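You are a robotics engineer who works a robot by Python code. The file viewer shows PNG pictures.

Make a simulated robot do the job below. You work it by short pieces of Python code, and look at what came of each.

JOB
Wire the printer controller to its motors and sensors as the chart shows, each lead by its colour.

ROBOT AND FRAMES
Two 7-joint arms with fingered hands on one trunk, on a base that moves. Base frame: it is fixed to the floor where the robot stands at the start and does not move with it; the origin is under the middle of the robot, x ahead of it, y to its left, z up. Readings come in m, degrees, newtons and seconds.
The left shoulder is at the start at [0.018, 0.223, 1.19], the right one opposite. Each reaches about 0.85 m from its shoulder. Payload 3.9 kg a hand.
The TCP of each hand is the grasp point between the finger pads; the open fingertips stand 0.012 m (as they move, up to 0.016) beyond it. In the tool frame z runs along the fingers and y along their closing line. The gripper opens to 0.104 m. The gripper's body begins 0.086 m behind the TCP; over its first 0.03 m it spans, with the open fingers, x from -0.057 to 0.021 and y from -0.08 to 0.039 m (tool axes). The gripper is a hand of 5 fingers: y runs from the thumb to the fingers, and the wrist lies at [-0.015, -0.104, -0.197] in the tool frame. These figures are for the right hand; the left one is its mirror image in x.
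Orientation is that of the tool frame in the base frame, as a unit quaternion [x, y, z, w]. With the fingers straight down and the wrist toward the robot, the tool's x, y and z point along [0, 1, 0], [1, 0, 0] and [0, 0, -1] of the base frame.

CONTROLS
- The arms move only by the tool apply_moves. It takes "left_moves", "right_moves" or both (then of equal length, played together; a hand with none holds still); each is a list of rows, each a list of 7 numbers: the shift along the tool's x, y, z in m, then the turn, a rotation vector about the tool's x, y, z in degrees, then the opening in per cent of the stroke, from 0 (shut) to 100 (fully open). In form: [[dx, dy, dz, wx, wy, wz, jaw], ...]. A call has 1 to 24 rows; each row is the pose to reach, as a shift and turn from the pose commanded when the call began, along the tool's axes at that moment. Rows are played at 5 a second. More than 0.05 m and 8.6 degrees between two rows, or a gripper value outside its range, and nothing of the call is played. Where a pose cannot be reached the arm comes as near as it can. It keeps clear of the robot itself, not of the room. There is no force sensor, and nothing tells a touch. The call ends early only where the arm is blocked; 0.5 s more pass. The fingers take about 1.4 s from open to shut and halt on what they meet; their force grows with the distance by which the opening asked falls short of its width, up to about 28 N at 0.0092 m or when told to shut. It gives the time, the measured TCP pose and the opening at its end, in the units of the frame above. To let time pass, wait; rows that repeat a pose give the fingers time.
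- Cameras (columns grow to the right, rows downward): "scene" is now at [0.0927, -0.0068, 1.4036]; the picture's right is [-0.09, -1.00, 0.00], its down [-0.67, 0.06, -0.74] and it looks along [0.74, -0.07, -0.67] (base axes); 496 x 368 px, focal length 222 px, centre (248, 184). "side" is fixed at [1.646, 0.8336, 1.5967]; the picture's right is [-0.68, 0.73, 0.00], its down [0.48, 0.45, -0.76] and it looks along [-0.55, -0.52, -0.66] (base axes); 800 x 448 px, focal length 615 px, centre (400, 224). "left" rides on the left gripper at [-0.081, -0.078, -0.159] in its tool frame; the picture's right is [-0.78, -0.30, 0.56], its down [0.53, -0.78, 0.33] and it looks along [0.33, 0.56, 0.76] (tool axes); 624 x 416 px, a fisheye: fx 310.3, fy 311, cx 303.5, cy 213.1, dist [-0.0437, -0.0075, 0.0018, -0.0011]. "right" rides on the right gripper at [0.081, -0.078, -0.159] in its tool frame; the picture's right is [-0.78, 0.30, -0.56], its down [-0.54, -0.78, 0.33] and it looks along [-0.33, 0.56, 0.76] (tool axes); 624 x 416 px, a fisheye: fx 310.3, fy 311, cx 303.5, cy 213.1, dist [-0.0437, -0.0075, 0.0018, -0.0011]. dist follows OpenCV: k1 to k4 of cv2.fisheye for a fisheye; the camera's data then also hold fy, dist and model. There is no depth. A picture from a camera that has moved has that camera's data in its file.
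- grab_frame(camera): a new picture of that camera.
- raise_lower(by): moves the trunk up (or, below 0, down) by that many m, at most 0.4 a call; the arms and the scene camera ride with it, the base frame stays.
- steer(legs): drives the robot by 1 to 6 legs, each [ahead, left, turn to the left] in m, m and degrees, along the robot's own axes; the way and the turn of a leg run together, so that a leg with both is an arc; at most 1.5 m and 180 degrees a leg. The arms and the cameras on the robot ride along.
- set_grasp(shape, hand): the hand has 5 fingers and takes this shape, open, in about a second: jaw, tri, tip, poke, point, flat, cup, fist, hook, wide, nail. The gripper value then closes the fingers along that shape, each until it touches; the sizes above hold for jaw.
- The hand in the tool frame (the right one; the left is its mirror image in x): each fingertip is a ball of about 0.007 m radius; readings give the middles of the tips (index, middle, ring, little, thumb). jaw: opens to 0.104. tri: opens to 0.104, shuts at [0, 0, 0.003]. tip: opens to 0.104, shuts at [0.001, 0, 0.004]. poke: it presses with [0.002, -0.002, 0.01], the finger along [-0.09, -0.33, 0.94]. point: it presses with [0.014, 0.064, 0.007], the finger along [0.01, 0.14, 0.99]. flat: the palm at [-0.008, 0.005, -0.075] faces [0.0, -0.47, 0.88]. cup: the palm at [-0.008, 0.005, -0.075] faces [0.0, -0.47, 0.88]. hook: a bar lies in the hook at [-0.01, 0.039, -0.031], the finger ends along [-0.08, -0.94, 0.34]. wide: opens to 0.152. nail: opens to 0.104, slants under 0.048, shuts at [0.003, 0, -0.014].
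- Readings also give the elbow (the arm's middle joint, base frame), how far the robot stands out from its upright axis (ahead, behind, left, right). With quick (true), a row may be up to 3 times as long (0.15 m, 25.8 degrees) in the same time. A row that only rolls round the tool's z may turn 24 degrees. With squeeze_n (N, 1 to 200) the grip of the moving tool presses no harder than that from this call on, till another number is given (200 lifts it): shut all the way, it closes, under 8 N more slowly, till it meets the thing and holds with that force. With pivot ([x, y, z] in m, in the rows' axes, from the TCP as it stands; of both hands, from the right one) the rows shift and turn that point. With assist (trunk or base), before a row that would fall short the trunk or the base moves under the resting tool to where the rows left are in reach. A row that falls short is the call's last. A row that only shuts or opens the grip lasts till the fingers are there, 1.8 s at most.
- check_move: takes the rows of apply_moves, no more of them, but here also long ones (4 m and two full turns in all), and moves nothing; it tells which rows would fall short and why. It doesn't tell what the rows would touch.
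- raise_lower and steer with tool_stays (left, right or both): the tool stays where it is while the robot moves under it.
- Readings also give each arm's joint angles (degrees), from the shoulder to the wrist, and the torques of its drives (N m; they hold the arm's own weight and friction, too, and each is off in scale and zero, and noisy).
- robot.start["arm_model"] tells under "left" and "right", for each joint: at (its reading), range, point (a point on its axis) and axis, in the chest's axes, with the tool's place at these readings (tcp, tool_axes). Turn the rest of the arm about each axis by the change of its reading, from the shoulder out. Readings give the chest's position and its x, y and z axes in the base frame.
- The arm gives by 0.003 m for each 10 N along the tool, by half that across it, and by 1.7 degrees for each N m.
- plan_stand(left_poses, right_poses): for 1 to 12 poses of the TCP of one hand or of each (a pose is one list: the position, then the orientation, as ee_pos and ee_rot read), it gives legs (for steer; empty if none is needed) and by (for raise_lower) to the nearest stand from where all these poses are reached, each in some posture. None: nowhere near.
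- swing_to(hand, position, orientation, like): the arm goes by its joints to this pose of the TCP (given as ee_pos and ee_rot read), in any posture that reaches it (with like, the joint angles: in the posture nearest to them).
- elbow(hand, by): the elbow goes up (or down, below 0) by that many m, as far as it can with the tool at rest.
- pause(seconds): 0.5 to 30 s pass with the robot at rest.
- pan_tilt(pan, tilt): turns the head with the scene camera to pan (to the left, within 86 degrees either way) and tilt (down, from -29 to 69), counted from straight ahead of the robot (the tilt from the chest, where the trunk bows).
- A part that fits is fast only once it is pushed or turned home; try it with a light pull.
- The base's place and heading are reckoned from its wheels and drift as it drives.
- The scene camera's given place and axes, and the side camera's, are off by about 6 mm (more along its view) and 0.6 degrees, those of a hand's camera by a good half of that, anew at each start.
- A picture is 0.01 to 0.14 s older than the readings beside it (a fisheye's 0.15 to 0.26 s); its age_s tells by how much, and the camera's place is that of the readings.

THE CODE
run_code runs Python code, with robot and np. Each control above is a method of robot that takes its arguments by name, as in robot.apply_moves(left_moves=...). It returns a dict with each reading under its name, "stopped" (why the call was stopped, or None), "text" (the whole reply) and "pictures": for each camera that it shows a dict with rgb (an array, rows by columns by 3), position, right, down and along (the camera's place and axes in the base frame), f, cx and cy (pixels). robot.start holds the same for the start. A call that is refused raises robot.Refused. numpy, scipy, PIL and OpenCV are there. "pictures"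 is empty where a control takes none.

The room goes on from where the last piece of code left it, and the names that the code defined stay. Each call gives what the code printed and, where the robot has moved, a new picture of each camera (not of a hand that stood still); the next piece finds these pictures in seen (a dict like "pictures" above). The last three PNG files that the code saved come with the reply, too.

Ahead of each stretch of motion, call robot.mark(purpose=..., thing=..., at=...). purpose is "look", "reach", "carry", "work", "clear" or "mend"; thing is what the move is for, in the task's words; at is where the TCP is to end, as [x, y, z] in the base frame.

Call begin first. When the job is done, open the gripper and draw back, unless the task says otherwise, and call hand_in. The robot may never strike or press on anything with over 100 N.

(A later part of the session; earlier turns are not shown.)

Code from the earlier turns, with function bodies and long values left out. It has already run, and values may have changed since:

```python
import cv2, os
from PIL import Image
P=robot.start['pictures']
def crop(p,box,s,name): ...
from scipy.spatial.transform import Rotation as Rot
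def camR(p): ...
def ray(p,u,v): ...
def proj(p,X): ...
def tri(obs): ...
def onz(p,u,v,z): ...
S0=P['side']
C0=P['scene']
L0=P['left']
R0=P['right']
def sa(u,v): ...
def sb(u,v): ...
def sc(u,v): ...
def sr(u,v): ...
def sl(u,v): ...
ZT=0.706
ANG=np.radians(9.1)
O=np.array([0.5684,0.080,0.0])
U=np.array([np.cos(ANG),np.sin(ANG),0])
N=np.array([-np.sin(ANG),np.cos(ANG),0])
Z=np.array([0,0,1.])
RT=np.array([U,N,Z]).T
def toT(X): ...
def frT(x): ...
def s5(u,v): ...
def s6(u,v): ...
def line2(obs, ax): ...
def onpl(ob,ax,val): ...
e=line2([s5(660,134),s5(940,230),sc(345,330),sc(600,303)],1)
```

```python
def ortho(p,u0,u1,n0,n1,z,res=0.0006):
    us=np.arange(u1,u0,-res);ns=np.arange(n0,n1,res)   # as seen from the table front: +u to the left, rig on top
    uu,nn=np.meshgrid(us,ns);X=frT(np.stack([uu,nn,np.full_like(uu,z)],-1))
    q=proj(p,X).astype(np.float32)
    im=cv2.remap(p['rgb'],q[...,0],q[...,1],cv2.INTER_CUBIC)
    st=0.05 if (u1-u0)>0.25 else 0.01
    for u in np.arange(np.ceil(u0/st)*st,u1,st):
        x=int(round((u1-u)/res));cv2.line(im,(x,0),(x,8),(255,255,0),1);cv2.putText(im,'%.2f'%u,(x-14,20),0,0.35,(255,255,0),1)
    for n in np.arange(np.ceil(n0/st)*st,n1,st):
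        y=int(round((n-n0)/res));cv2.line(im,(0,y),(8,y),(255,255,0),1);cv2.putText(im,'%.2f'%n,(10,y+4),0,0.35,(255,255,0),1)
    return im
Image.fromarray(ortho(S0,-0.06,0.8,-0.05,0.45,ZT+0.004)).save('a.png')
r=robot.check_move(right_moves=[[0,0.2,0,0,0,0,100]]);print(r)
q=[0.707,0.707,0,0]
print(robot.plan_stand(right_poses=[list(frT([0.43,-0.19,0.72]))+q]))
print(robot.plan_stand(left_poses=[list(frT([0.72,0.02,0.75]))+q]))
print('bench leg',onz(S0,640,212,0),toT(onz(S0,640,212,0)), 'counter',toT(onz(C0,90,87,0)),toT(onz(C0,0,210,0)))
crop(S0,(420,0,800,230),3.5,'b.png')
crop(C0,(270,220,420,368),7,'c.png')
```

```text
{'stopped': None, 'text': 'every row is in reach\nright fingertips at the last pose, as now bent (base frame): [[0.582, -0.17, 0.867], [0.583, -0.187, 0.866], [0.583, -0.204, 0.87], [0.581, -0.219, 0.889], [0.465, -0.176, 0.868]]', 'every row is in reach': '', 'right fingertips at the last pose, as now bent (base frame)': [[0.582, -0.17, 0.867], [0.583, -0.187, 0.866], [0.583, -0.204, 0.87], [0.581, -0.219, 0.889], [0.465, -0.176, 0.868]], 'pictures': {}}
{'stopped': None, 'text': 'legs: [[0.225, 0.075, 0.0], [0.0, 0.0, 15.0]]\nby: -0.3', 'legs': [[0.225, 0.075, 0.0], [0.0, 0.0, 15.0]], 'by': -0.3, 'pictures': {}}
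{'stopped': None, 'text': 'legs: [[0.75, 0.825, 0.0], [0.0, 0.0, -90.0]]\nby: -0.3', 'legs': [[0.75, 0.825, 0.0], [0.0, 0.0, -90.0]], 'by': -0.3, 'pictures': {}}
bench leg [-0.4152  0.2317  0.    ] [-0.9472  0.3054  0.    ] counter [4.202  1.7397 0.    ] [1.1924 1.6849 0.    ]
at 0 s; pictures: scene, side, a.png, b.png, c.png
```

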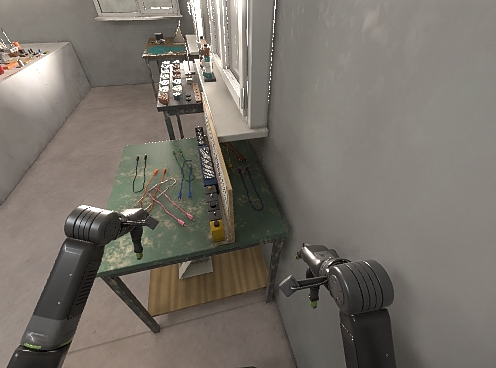

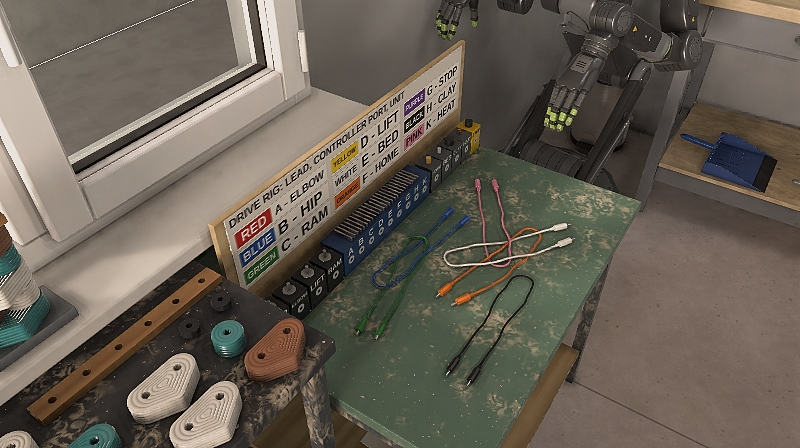

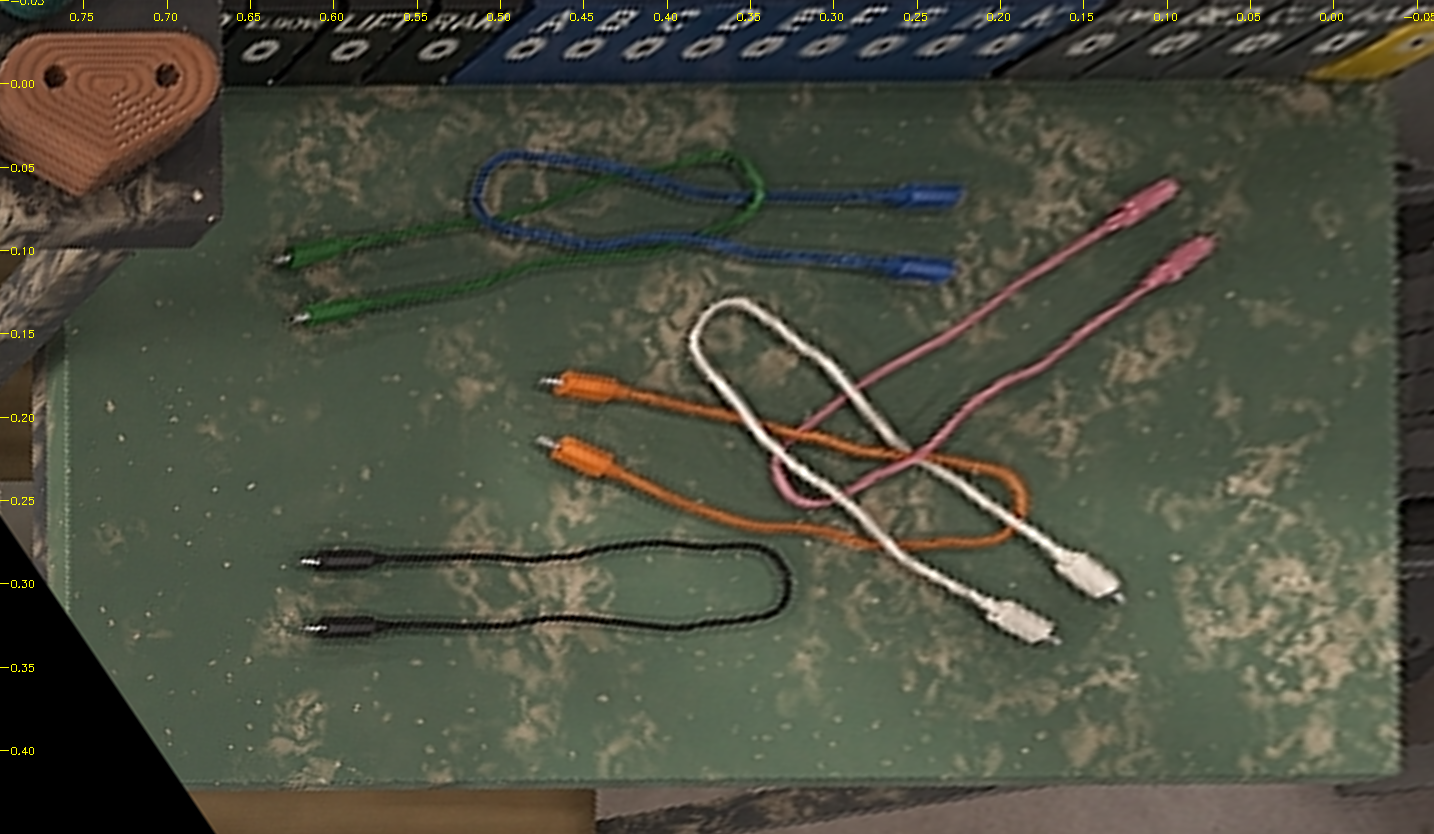

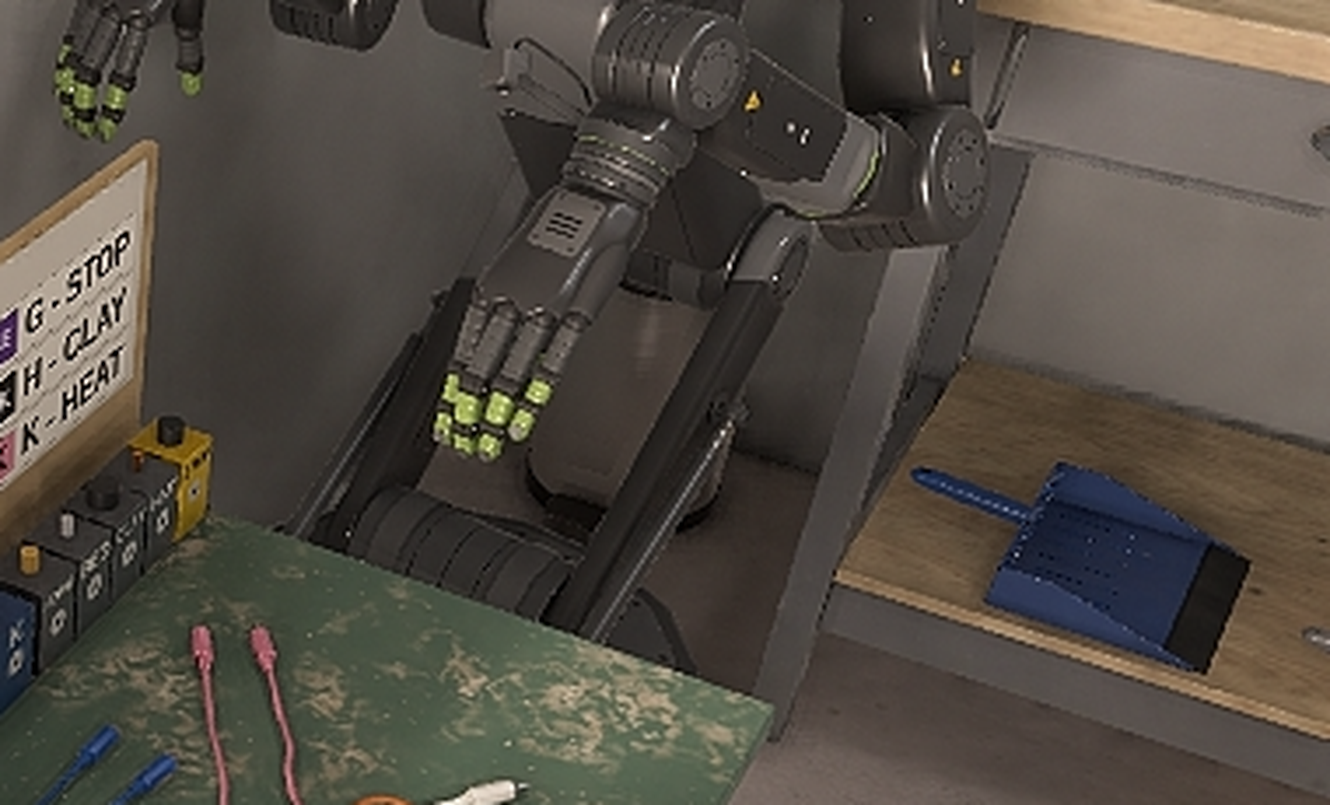

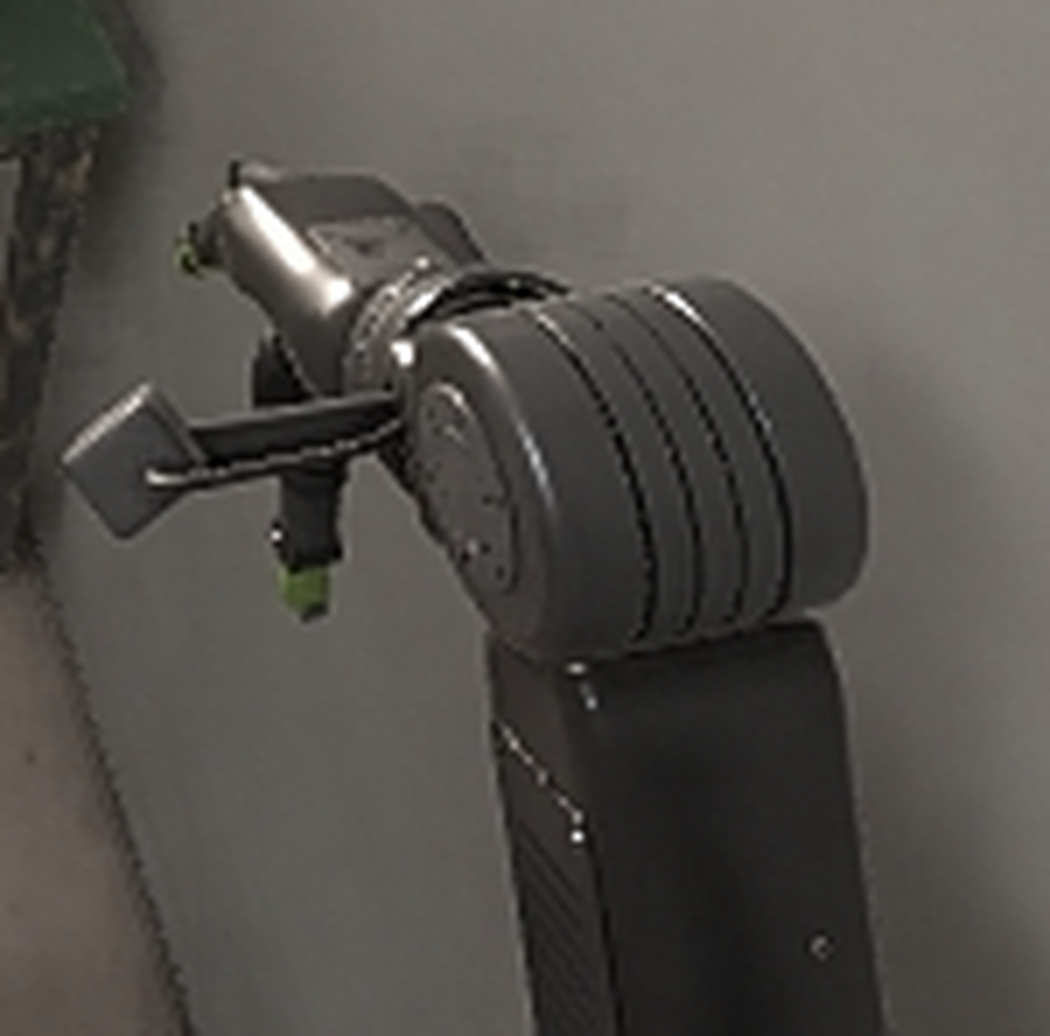

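```python
from scipy.interpolate import CubicSpline, PchipInterpolator
from scipy.spatial.transform import Slerp, RotationSpline
from scipy.optimize import least_squares
ST=dict(robot.start); LOG=[]
AM=robot.start['arm_model']
def upd(r,tag=''):
    for k,v in r.items():
        if k not in('pictures','text'): ST[k]=v
    LOG.append((tag,r)); return r
def pose(h,s=None):
    s=s or ST
    return np.array(s[h+'_ee_pos'],float),Rot.from_quat(s[h+'_ee_rot']).as_matrix()
def show(h=None):
    for a in ([h] if h else ['left','right']):
        p,R=pose(a)
        print(a,'T',toT(p),'w',ST[a+'_gripper_width'],'q',ST[a+'_joint angles'],'elb',toT(ST[a+'_elbow']))
    b=ST['robot x, y, heading'];print('base',toT([b[0],b[1],0])[:2],round(b[2]-np.degrees(ANG),1),'chest',toT(ST['chest position']),'stop',ST['stopped'],'t',ST['time_s'])
def fk(h,q,cp=None,cR=None):
    m=AM[h];R=np.eye(3);t=np.zeros(3);pts=[]
    for i in range(7):
        a=np.array(m['axis'][i]);a=a/np.linalg.norm(a);p=np.array(m['point'][i])
        pts.append(R@p+t)
        Ri=Rot.from_rotvec(a*np.radians(q[i]-m['at'][i])).as_matrix()
        t=t+R@(p-Ri@p);R=R@Ri
    tcp=R@np.array(m['tcp'])+t;Rt=R@np.array(m['tool_axes']).T
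    if cp is None: cp=np.array(ST['chest position']);cR=np.array(ST['chest axes']).T
    return cp+cR@tcp,cR@Rt,cp+np.array(pts)@cR.T
print(fk('left',ST['left_joint angles'])[0],fk('right',ST['right_joint angles'])[0],fk('right',ST['right_joint angles'])[2])
def leg_to(u,n,hd):
    b=ST['robot x, y, heading'];th=np.radians(b[2]);X=frT([u,n,0])[:2]-np.array(b[:2])
    d=np.array([[np.cos(th),np.sin(th)],[-np.sin(th),np.cos(th)]])@X
    ph=np.radians((hd+np.degrees(ANG)-b[2]+180)%360-180)
    if abs(ph)>1e-3:
        V=np.array([[np.sin(ph),-(1-np.cos(ph))],[1-np.cos(ph),np.sin(ph)]])/ph;d=np.linalg.solve(V,d)
    return [float(d[0]),float(d[1]),float(np.degrees(ph))]
show()
print(leg_to(-0.50,0.11,10))
```

```text
[0.4887 0.2584 0.8507] [ 0.3237 -0.1767  0.869 ] [[ 0.0184 -0.1536  1.1889]
 [ 0.0184 -0.2231  1.1889]
 [ 0.0066 -0.2234  1.0913]
 [-0.0015 -0.2213  0.8612]
 [ 0.079  -0.2101  0.9176]
 [ 0.2195 -0.1914  1.0664]
 [ 0.2526 -0.1915  1.0225]]
left T [-0.0506  0.1888  0.8511] w 0.1038 q [19.1, 23.4, -9.4, 109.8, 18.4, -85.8, 16.0] elb [-0.3913  0.3388  0.9067]
right T [-0.2822 -0.2149  0.8702] w 0.1035 q [-5.3, 0.2, -8.5, 143.3, -5.9, -99.7, 5.3] elb [-0.6068 -0.2078  0.8605]
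base [-0.5744  0.0139] -9.0 chest [-0.5954  0.0151  1.1894] stop None t 0.0
[0.07560893198194857, 0.09585987149788379, 19.0]
at 0 s; pictures: none, as the robot has not moved
```

```python
robot.mark(purpose='reach',thing='purple lead behind the chart board',at=[float(x) for x in frT([-0.15,-0.01,0.87])])
r=upd(robot.steer(legs=[leg_to(-0.50,0.11,10)]),'steer1');show();print(r['text'])
```

```text
left T [-0.0604  0.4429  0.8505] w 0.1038 q [19.1, 23.4, -9.3, 109.8, 18.4, -85.7, 16.0] elb [-0.434   0.475   0.9089]
right T [-0.1505 -0.0115  0.87  ] w 0.1035 q [-5.3, 0.2, -8.6, 143.3, -6.0, -99.6, 5.3] elb [-0.4639 -0.1122  0.8639]
base [-0.5009  0.1076] 9.5 chest [-0.5211  0.1044  1.1906] stop None t 1.9
time_s: 1.9
left_ee_pos: [0.4387, 0.5078, 0.8505]
left_ee_rot: [0.584, 0.812, 0.0, 0.001]
left_gripper_width: 0.1038
left_shape: jaw
left_fingertips: [[-0.0057, 0.0582, 0.0031], [0.0118, 0.0583, 0.0038], [0.0284, 0.0605, -0.001], [0.0424, 0.0569, -0.0189], [0.0001, -0.0593, 0.0023]]
left_joint angles: [19.1, 23.4, -9.3, 109.8, 18.4, -85.7, 16.0]
left_joint torques: [11.19, 3.65, 3.31, 6.04, -0.17, 0.74, -0.17]
left_elbow: [0.0647, 0.4804, 0.9089]
right_ee_pos: [0.4216, 0.0448, 0.87]
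right_ee_rot: [0.584, 0.811, -0.001, 0.001]
right_gripper_width: 0.1035
right_shape: jaw
right_fingertips: [[0.0063, 0.0579, 0.0022], [-0.0108, 0.0589, 0.004], [-0.0294, 0.0587, 0.0008], [-0.0431, 0.0572, -0.0195], [0.0005, -0.0589, 0.0023]]
right_joint angles: [-5.3, 0.2, -8.6, 143.3, -6.0, -99.6, 5.3]
right_joint torques: [4.13, -1.26, -0.07, 5.07, -0.05, 0.8, -0.06]
right_elbow: [0.1281, -0.1042, 0.8639]
trunk travel left (down, up): [-0.305, 0.087]
robot x, y, heading: [0.0568, 0.107, 18.6]
stands out: [0.565, 0.365, 0.42, 0.277]
chest position: [0.0373, 0.1007, 1.1906]
chest axes: [[0.9479, 0.3173, -0.0287], [-0.3175, 0.9483, -0.0013], [0.0268, 0.0103, 0.9996]]
head pan, tilt: [-4.9, 40.7]
at 2 s; pictures: scene, right, left, side
```

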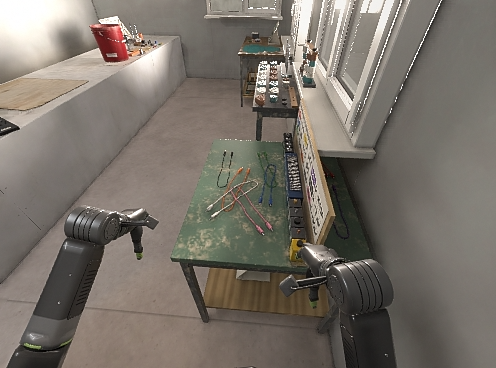

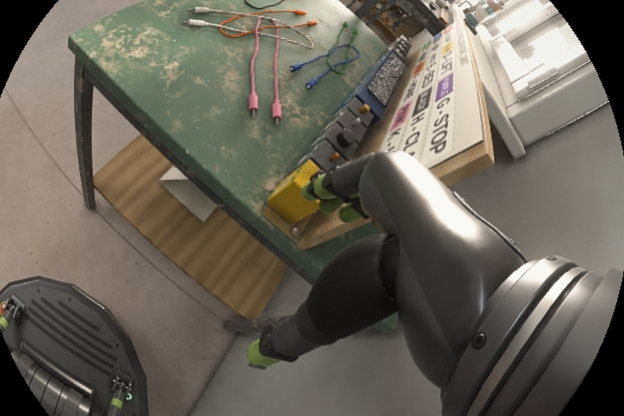

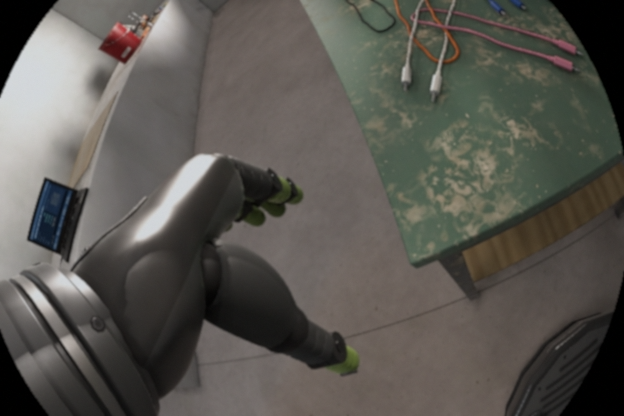

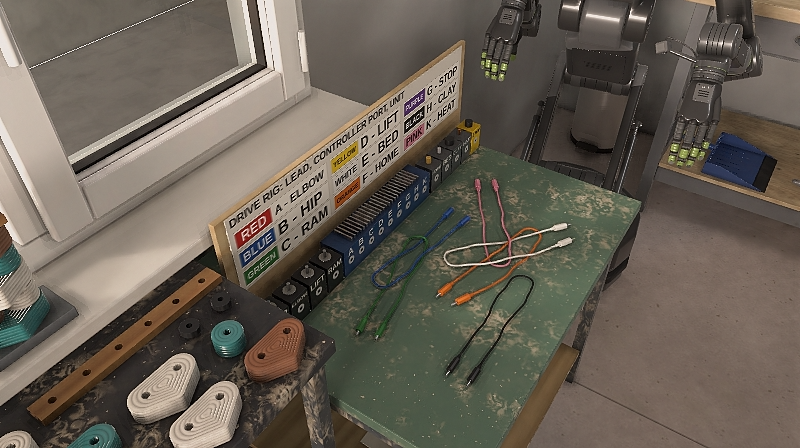

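```python
V1=dict(seen)
robot.mark(purpose='reach',thing='purple lead behind the chart board',at=[float(x) for x in frT([0.36,-0.179,0.72])])
r=upd(robot.set_grasp(shape='nail',hand='right'),'nail');print(r['right_fingertips'],r['right_gripper_width'],r['right_ee_pos'])
s=robot.grab_frame(camera='side')['pictures']['side'];crop(s,(450,0,570,100),8,'a.png')
crop(V1['right'],(170,0,420,260),5,'b.png')
```

```text
[[0.0011, 0.0585, 0.0031], [-0.0082, -0.0037, -0.0458], [-0.0242, -0.007, -0.0519], [-0.0357, -0.0102, -0.0546], [0.0005, -0.0589, 0.0023]] 0.1031 [0.4212, 0.0422, 0.8689]
at 3 s; pictures: scene, side, a.png, b.png
```

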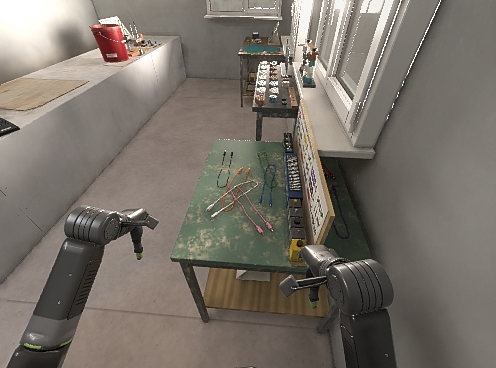

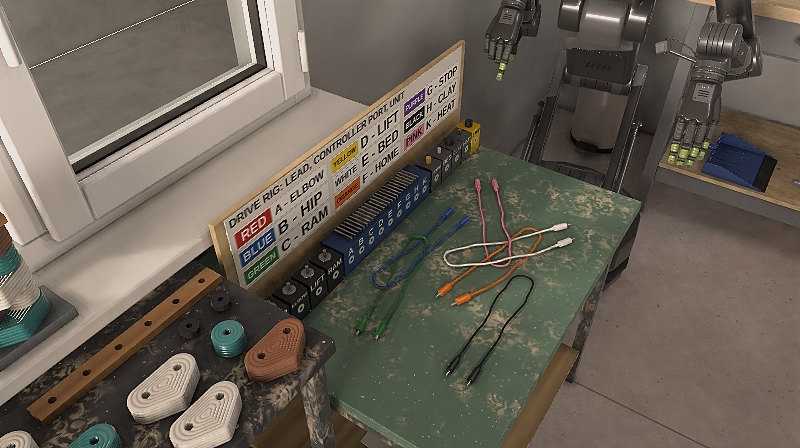

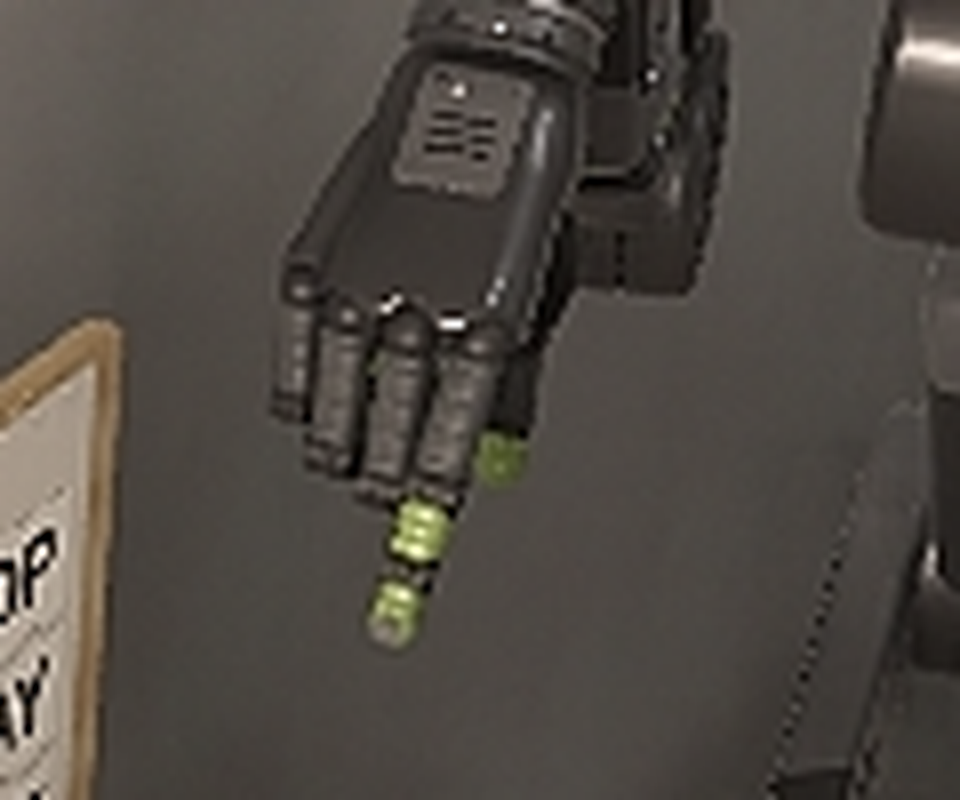

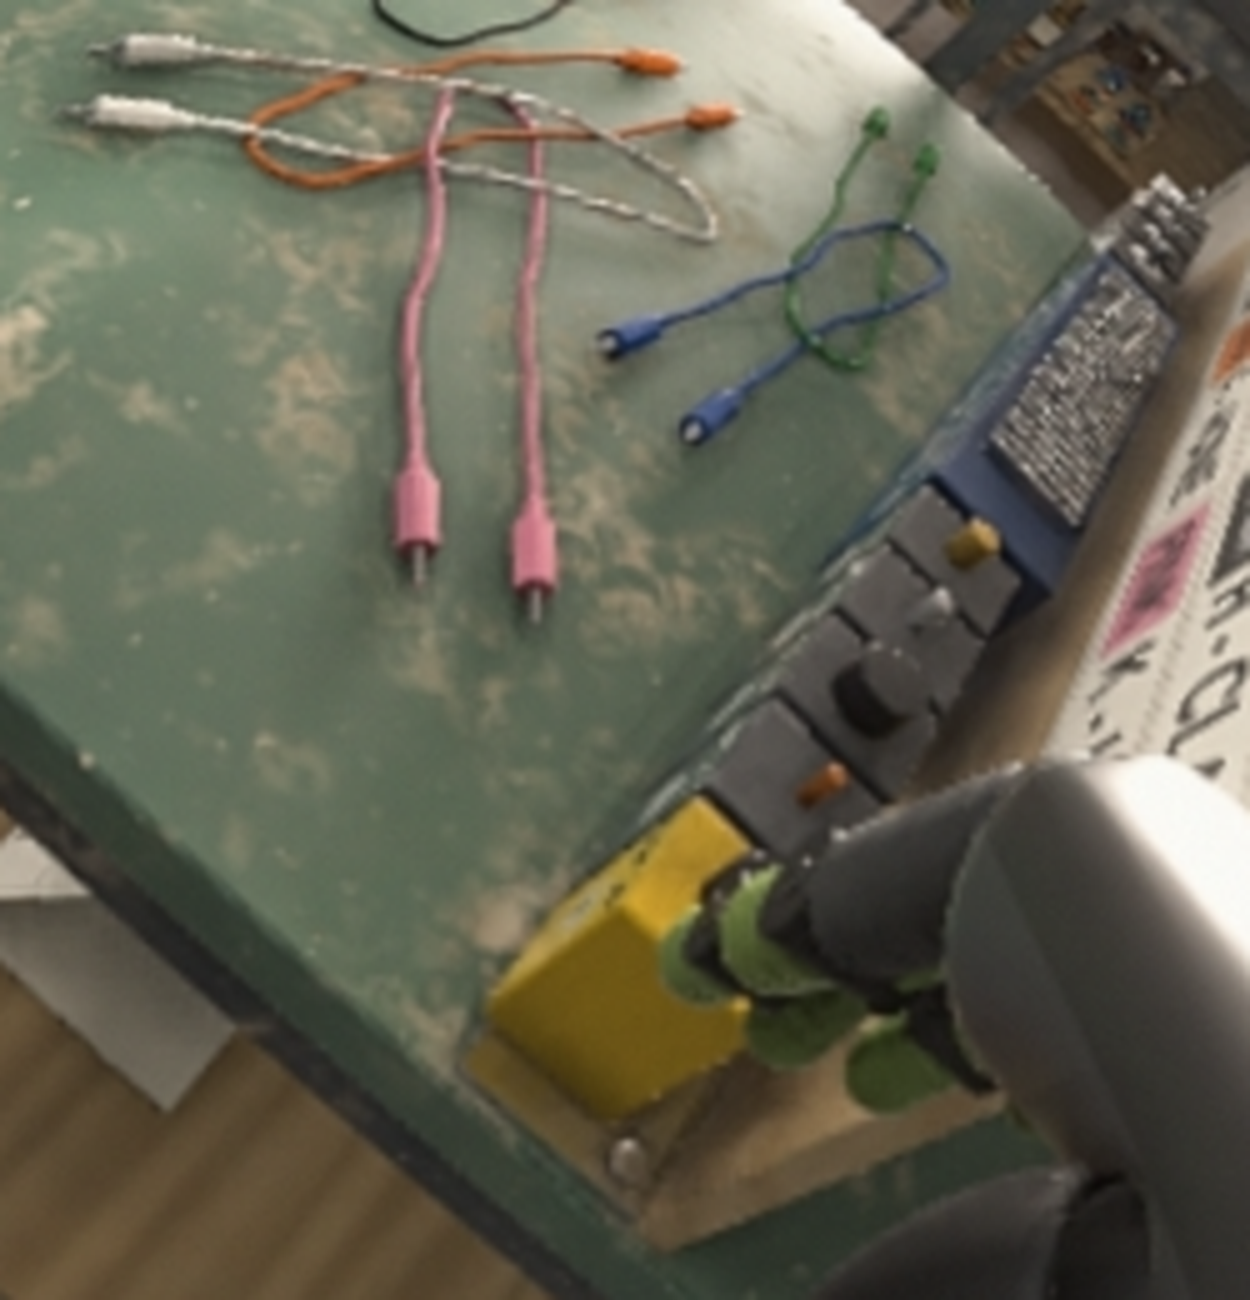

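```python
def Rg(psi,th,roll=0):
    # rig-frame yaw psi of the closing line, lean th toward +x of the tool; returns base-frame matrix
    p,t=np.radians([psi,th]);y=np.array([np.cos(p),np.sin(p),0]);x0=np.array([-np.sin(p),np.cos(p),0])
    z=-Z*np.cos(t)-x0*np.sin(t);x=np.cross(y,z)
    return RT@Rot.from_rotvec(x0*np.radians(roll)).as_matrix()@np.array([x,y,z]).T
def ik(h,p,R,q0,cp=None,cR=None,w=0.002,pref=None):
    rg=np.array(AM[h]['range']);q0=np.clip(np.array(q0,float),rg[:,0]+.01,rg[:,1]-.01)
    def f(q):
        a,b,_=fk(h,q,cp,cR)
        return np.r_[(a-p)*100,Rot.from_matrix(b@R.T).as_rotvec()*20,(q-q0)*w]
    s=least_squares(f,q0,bounds=(rg[:,0],rg[:,1]))
    a,b,pts=fk(h,s.x,cp,cR)
    return s.x,np.linalg.norm(a-p),np.degrees(np.linalg.norm(Rot.from_matrix(b@R.T).as_rotvec())),pts
def chest_at(u,n,hd,z):
    a=np.radians(hd)+ANG;Rz=Rot.from_rotvec([0,0,a]).as_matrix()
    return frT([u,n,0])+Rz@np.array([-0.021,0,z]),Rz@np.array(robot.start['chest axes']).T
cp,cR=chest_at(-0.32,0.11,10,1.04)
q=ST['right_joint angles']
for x,ps,th in [([-0.1,-0.16,0.85],-40,-15),([0.0,-0.18,0.8],-50,-25),([0.1,-0.18,0.78],-60,-30),([0.2,-0.18,0.76],-60,-30),([0.3,-0.18,0.74],-60,-30),([0.36,-0.18,0.715],-60,-30),([0.46,-0.2,0.715],-50,-33)]:
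    q,e,er,pts=ik('right',frT(x),Rg(ps,th),q,cp,cR);print(x,q.round(0),round(e,4),round(er,1),'el',toT(pts[3]),'wr',toT(pts[5]))
rc=robot.grab_frame(camera='right')['pictures']['right'];sc_=robot.grab_frame(camera='scene')['pictures']['scene']
pp,RR=pose('right')
def overlay(p,box,s,pts,name=None,col=(255,0,0),rad=3):
    im=np.array(Image.fromarray(p['rgb']).crop(box).resize((int((box[2]-box[0])*s),int((box[3]-box[1])*s)),Image.LANCZOS))
    for X in pts:
        q=(proj(p,X)+0.5-np.array(box[:2]))*s
        cv2.circle(im,(int(round(q[0])),int(round(q[1]))),rad,col,1)
    if name: Image.fromarray(im).save(name)
    return im
tips=[pp+RR@np.array(t) for t in ST['right_fingertips']]
overlay(rc,(220,120,480,400),4,tips,'a.png',rad=5)
overlay(s,(470,20,550,95),10,tips,'b.png',rad=5)
```

```text
[-0.1, -0.16, 0.85] [  87.   -9.   79.  144.  -81. -115.  -81.] 0.0813 25.9 el [ 0.0529 -0.0174  1.0179] wr [-0.1006 -0.2736  1.0696]
[0.0, -0.18, 0.8] [116. -13. 126. 144. -47. -67. -78.] 0.0512 13.3 el [0.0205 0.0044 1.1636] wr [-0.0666 -0.2219  0.9818]
[0.1, -0.18, 0.78] [119. -23. 146. 143.  -8. -55. -78.] 0.0 0.0 el [-0.0072  0.0574  1.1647] wr [-0.0488 -0.1454  0.9434]
[0.2, -0.18, 0.76] [117. -20. 145. 123. -10. -38. -77.] 0.0 0.0 el [0.0057 0.0413 1.1577] wr [ 0.0512 -0.1454  0.9234]
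[0.3, -0.18, 0.74] [112. -13. 146. 100. -12. -22. -76.] 0.0 0.0 el [0.0299 0.0091 1.1342] wr [ 0.1512 -0.1454  0.9034]
[0.36, -0.18, 0.715] [105.  -8. 146.  82. -13. -12. -76.] 0.0 0.0 el [ 0.0479 -0.0173  1.0993] wr [ 0.2112 -0.1454  0.8784]
[0.46, -0.2, 0.715] [ 90.   2. 133.  47. -76. -17.  -8.] 0.0001 0.0 el [ 0.064  -0.0767  1.018 ] wr [ 0.3008 -0.1971  0.8722]
at 3 s; pictures: a.png, b.png
```

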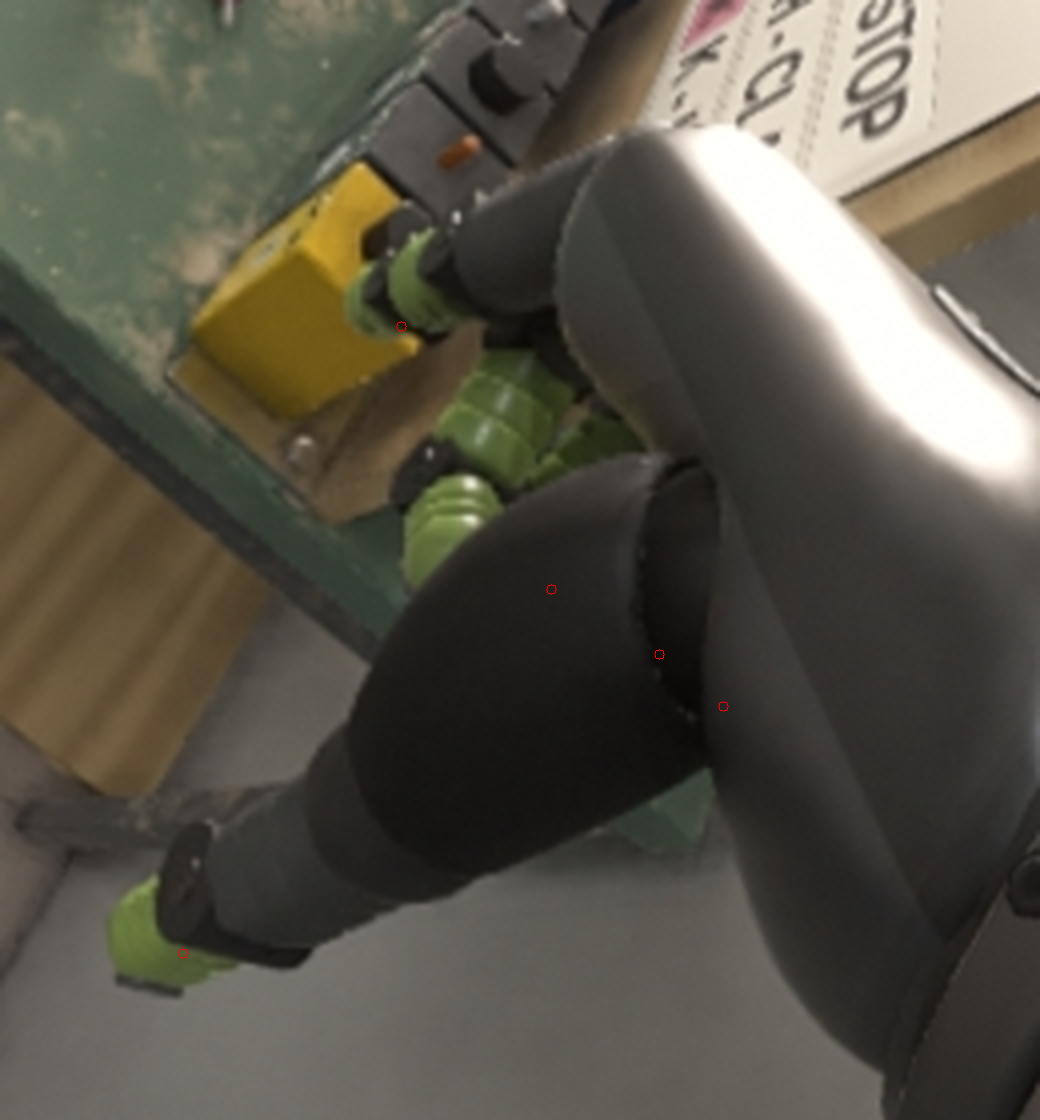

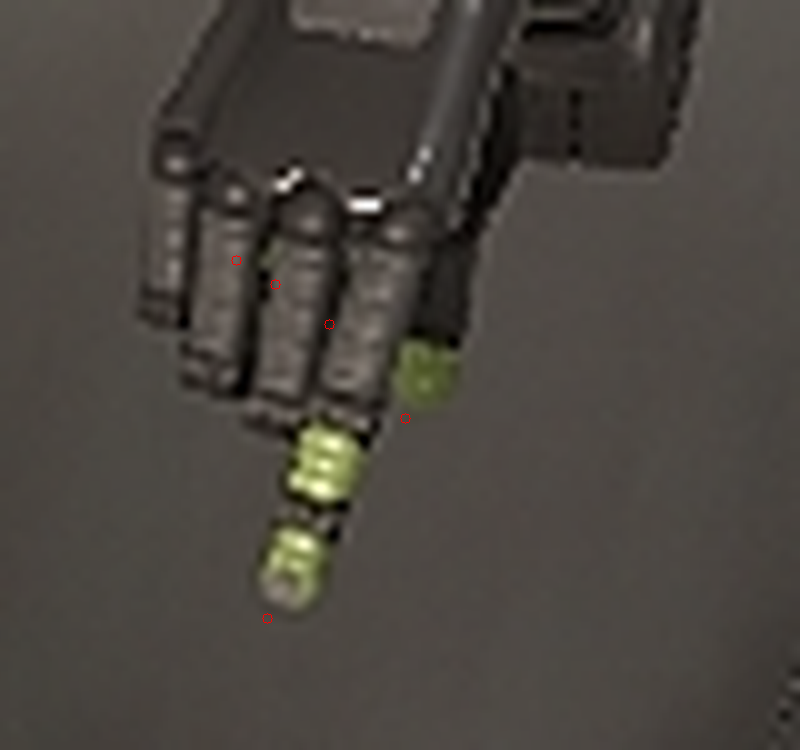

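```python
import time
def Rp(h,pin,th=30):
    # hand pose for a plug whose pin points along rig angle pin (deg): index side toward the pin, hand leaning back
    return Rg(pin-90,-th) if h=='right' else Rg(pin+90,th)
def swivel_ik(h,p,R,cp,cR,q0,sw=30):
    s=1 if h=='left' else -1
    rg=np.array(AM[h]['range']);q0=np.clip(np.array(q0,float),rg[:,0]+.01,rg[:,1]-.01)
    def f(q):
        a,b,pts=fk(h,q,cp,cR)
        ax=pts[5]-pts[1];ax/=np.linalg.norm(ax);dn=-Z+ax*ax[2];dn/=np.linalg.norm(dn);out=s*np.cross(ax,dn)
        e=pts[3]-pts[1];ang=np.degrees(np.arctan2(e@out,e@dn))
        return np.r_[(a-p)*100,Rot.from_matrix(b@R.T).as_rotvec()*20,(ang-sw)*0.004,(q-q0)*0.0002]
    r=least_squares(f,q0,bounds=(rg[:,0],rg[:,1]));a,b,pts=fk(h,r.x,cp,cR)
    return r.x,np.linalg.norm(a-p),np.degrees(np.linalg.norm(Rot.from_matrix(b@R.T).as_rotvec())),pts
SU=dict(STOP=0,HEAT=0.047,CLAY=0.094,BED=0.140,HOME=0.187,K=0.238,H=0.272,G=0.306,F=0.341,E=0.375,D=0.41,C=0.444,B=0.478,A=0.513,RAM=0.563,LIFT=0.614,ELBOW=0.665,HIP=0.716)
def test(h,st,jobs):
    cp,cR=chest_at(*st);print(h,st)
    for nm,x,pin in jobs:
        q,e,er,pts=swivel_ik(h,frT(x),Rp(h,pin),cp,cR,robot.start['left_joint angles'] if h=='left' else [19,23,-9,110,18,-85,16])
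        print('  %-7s'%nm,q.round(0),round(e,4),round(er,1),'el',toT(pts[3]).round(2),'wr',toT(pts[5]).round(2))
ins=lambda k:(k,[SU[k],0.012,0.748],-90)
jl=[('blue1',[0.245,0.068,0.712],180),('blue2',[0.248,0.11,0.712],175),ins('B'),ins('HIP'),('pink',[0.11,0.07,0.712],-148),ins('K'),ins('HEAT'),('white',[0.15,0.29,0.712],148),ins('E'),ins('BED')]
test('left',(0.08,0.72,-120,1.10),jl)
jr=[('green',[0.61,0.10,0.712],10),ins('C'),ins('RAM'),('orange',[0.45,0.18,0.712],-10),ins('F'),ins('HOME'),('black',[0.59,0.32,0.712],0),ins('H'),ins('CLAY')]
test('right',(0.62,0.72,-60,1.10),jr)
print(AM['right']['axis'][:3],AM['left']['axis'][:3])
```

```text
left (0.08, 0.72, -120, 1.1)
  blue1   [  6.  31.  22.  87.  47. -61.  16.] 0.0 0.0 el [0.39 0.47 0.82] wr [0.36 0.17 0.88]
  blue2   [  0.  29.  27.  94.  51. -65.  11.] 0.0 0.0 el [0.4  0.5  0.82] wr [0.37 0.2  0.88]
  B       [ 16.  37.  19.  77. -12. -81. 104.] 0.0 0.0 el [0.4  0.42 0.85] wr [0.37 0.12 0.91]
  HIP     [ 22.  56.  31.  34.   1. -49.  83.] 0.0 0.0 el [0.46 0.39 0.94] wr [0.61 0.12 0.91]
  pink    [ 15.  25.  -8.  96.  -2. -69.  84.] 0.0 0.0 el [0.33 0.45 0.81] wr [0.15 0.22 0.88]
  K       [  33.   25.  -12.   76.  -19. -100.  124.] 0.0 0.0 el [0.29 0.37 0.86] wr [0.13 0.12 0.91]
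  HEAT    [  55.    7.  -31.   45.  -18. -100.  141.] 0.0 0.0 el [0.15 0.34 0.92] wr [-0.06  0.12  0.91]
  white   [-15.  18.  22. 119.  56. -75.  -1.] 0.0 0.0 el [0.39 0.6  0.8 ] wr [0.3  0.32 0.88]
  E       [ 22.  32.   6.  81. -16. -91. 113.] 0.0 0.0 el [0.36 0.41 0.85] wr [0.27 0.12 0.91]
  BED     [  43.   18.  -23.   65.  -19. -103.  133.] 0.0 0.0 el [0.23 0.35 0.88] wr [0.04 0.12 0.91]
right (0.62, 0.72, -60, 1.1)
  green   [ 13.  27.   2.  92.  39. -60.  27.] 0.0 0.0 el [0.35 0.45 0.82] wr [0.48 0.18 0.88]
  C       [  31.   26.  -10.   78.  -18. -100.  123.] 0.0 0.0 el [0.39 0.38 0.85] wr [0.55 0.12 0.91]
  RAM     [  44.   17.  -23.   64.  -19. -103.  133.] 0.0 0.0 el [0.47 0.35 0.88] wr [0.67 0.12 0.91]
  orange  [-14.  19.  30. 115.  34. -63.  32.] 0.0 0.0 el [0.3  0.59 0.8 ] wr [0.36 0.3  0.88]
  F       [ 23.  32.   4.  81. -16. -92. 114.] 0.0 0.0 el [0.35 0.4  0.85] wr [0.45 0.12 0.91]
  HOME    [ 15.  38.  23.  75. -10. -78. 101.] 0.0 0.0 el [0.29 0.42 0.86] wr [0.29 0.12 0.91]
  black   [-26.  20.   1. 134.  10. -59.  55.] 0.0 0.0 el [0.28 0.64 0.82] wr [0.48 0.42 0.88]
  H       [ 18.  35.  13.  80. -14. -86. 109.] 0.0 0.0 el [0.32 0.41 0.85] wr [0.38 0.12 0.91]
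  CLAY    [ 14.  44.  31.  63.  -6. -67.  94.] 0.0 0.0 el [0.26 0.42 0.88] wr [0.2  0.12 0.91]
[[0.0, -1.0, -0.0006], [-0.9958, -0.0001, 0.0919], [-0.0919, -0.0023, -0.9958]] [[0.0, -1.0, -0.0006], [0.9451, -0.0002, 0.3269], [-0.3001, -0.3971, 0.8673]]
at 3 s; pictures: none, as the robot has not moved
```

```python
def legs_through(wps):
    b0=ST['robot x, y, heading'];out=[]
    for u,n,hd in wps:
        out.append(leg_to(u,n,hd));X=frT([u,n,0]);ST['robot x, y, heading']=[X[0],X[1],hd+np.degrees(ANG)]
    ST['robot x, y, heading']=b0;return out
def sweep(legs,pts=()):
    b=list(ST['robot x, y, heading']);P_=np.array(b[:2]);th=np.radians(b[2]);res=[]
    for a,l,t in legs:
        for i in range(40):
            tm=th+np.radians(t)/80;P_=P_+np.array([[np.cos(tm),-np.sin(tm)],[np.sin(tm),np.cos(tm)]])@[a/40,l/40];th+=np.radians(t)/40
            c=toT([*P_,0])[:2];d=np.hypot(max(-0.042-c[0],0,c[0]-0.762),max(c[1]-0.417,0))
            res.append((c[0],c[1],np.degrees(th-ANG),d))
    return np.array(res)
lg=legs_through([(-0.36,0.58,-25),(0.08,0.73,-120)]);sw=sweep(lg);print(lg,sw[:,3].min(),sw[::10])
robot.mark(purpose='reach',thing='blue lead',at=[float(x) for x in frT([0.06,0.17,0.85])])
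r=upd(robot.steer(legs=lg),'steer2');show()
```

```text
[[0.07695394174373198, 0.49454999888800366, -34.5], [-0.012084452284177564, 0.5225783193113814, -95.0]] 0.31301520029521185 [[ -0.5008   0.1201   8.6375   0.4588]
 [ -0.491    0.2447   0.0125   0.449 ]
 [ -0.4626   0.3664  -8.6125   0.4206]
 [ -0.4162   0.4825 -17.2375   0.3799]
 [ -0.3545   0.5919 -27.375    0.3581]
 [ -0.2748   0.6942 -51.125    0.362 ]
 [ -0.1605   0.7558 -74.875    0.3589]
 [ -0.0312   0.7661 -98.625    0.3491]]
left T [0.0671 0.1766 0.8513] w 0.1038 q [19.1, 23.3, -9.4, 109.8, 18.3, -85.8, 16.0] elb [0.3236 0.4438 0.908 ]
right T [-0.2289  0.5354  0.8701] w 0.1041 q [-5.3, 0.2, -8.5, 143.3, -5.8, -99.5, 5.3] elb [-0.1076  0.8389  0.863 ]
base [0.0853 0.7296] -119.8 chest [0.0963 0.7475 1.1899] stop None t 9.8
at 10 s; pictures: scene, right, left, side
```

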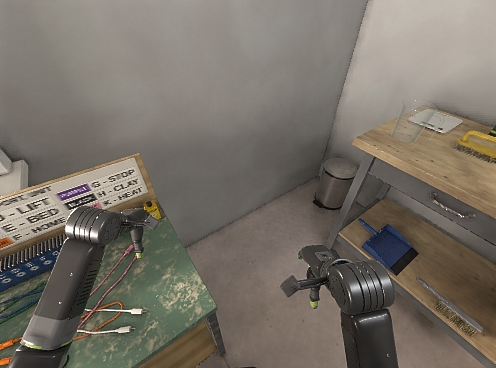

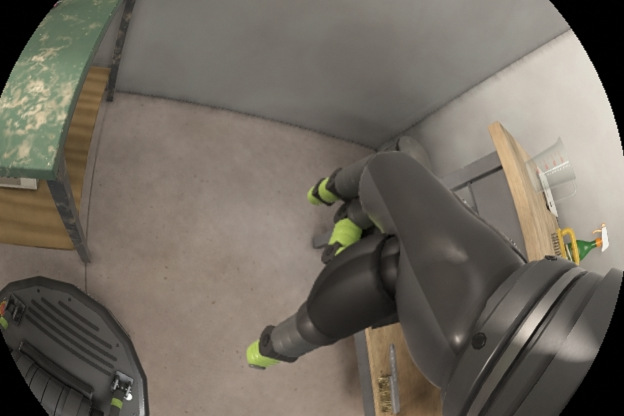

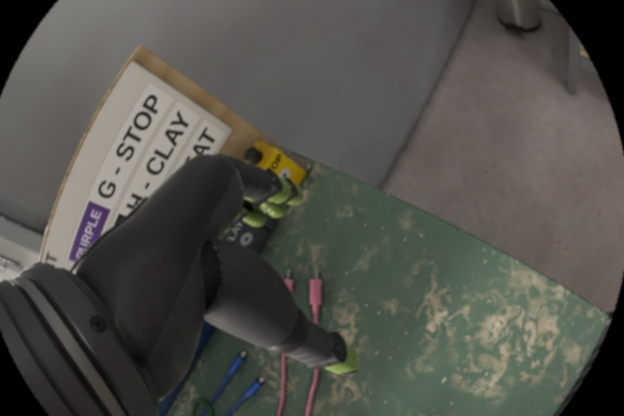

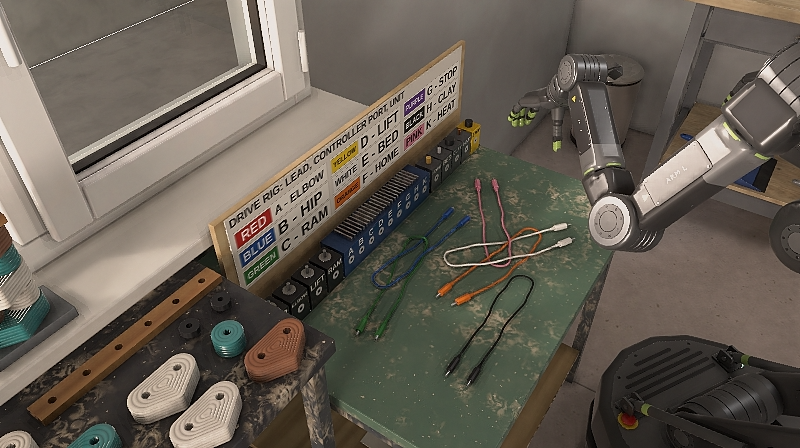

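```python
VIEWS=[]
STANCE=2
def keep(cams,tag,src=None):
    out={}
    for c in cams:
        if src is None:
            r=robot.grab_frame(camera=c);p=dict(r['pictures'][c])
            for k,v in r.items():
                if k not in('pictures','text','stopped'): ST[k]=v
        else: p=dict(src[c])
        p['cam']=c;p['tag']=tag;p['stance']=STANCE;p['st']=dict(ST);p['id']=len(VIEWS);VIEWS.append(p);out[c]=p
    return out if len(cams)>1 else out[cams[0]]
a=keep(['left'],'arrive');show('left')
robot.mark(purpose='reach',thing='blue lead',at=[float(x) for x in frT([0.245,0.068,0.72])])
upd(robot.pan_tilt(pan=42,tilt=42))
upd(robot.set_grasp(shape='nail',hand='left'))
r=upd(robot.raise_lower(by=-0.09,tool_stays='left'));show();print(r['chest axes'],r['trunk travel left (down, up)'],r['left_fingertips'],r['stands out'])
a=keep(['left'],'arrive2');show('left')
print(robot.grab_frame(camera='left').keys())
```

```text
left T [0.0671 0.1766 0.8513] w 0.1038 q [19.1, 23.3, -9.4, 109.8, 18.3, -85.8, 16.0] elb [0.3236 0.4438 0.908 ]
base [0.0853 0.7296] -119.8 chest [0.0963 0.7475 1.1899] stop None t 9.8
left T [0.0666 0.1763 0.8522] w 0.1017 q [32.0, 25.0, -6.6, 120.4, 23.5, -103.6, 18.3] elb [0.2983 0.3908 0.8335]
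right T [-0.2276  0.5355  0.7553] w 0.1041 q [-4.8, 0.9, -9.0, 143.8, -5.7, -99.9, 6.1] elb [-0.1091  0.8438  0.7695]
base [0.0851 0.7297] -119.8 chest [0.0832 0.7268 1.1   ] stop None t 14.3
[[-0.3492, -0.9303, -0.112], [0.9362, -0.3514, -0.0007], [-0.0387, -0.1051, 0.9937]] [-0.215, 0.177] [[0.0, 0.056, 0.0028], [0.0094, -0.0043, -0.0469], [0.0249, -0.0061, -0.0558], [0.0372, -0.0078, -0.0617], [-0.0001, -0.0597, 0.0017]] [0.555, 0.409, 0.429, 0.279]
left T [0.0666 0.1763 0.8522] w 0.1017 q [32.0, 25.0, -6.6, 120.4, 23.5, -103.6, 18.3] elb [0.2983 0.3908 0.8335]
base [0.0851 0.7297] -119.8 chest [0.0832 0.7268 1.1   ] stop None t 14.3
dict_keys(['stopped', 'text', 'taken', 'pictures'])
at 14 s; pictures: scene, right, side
```

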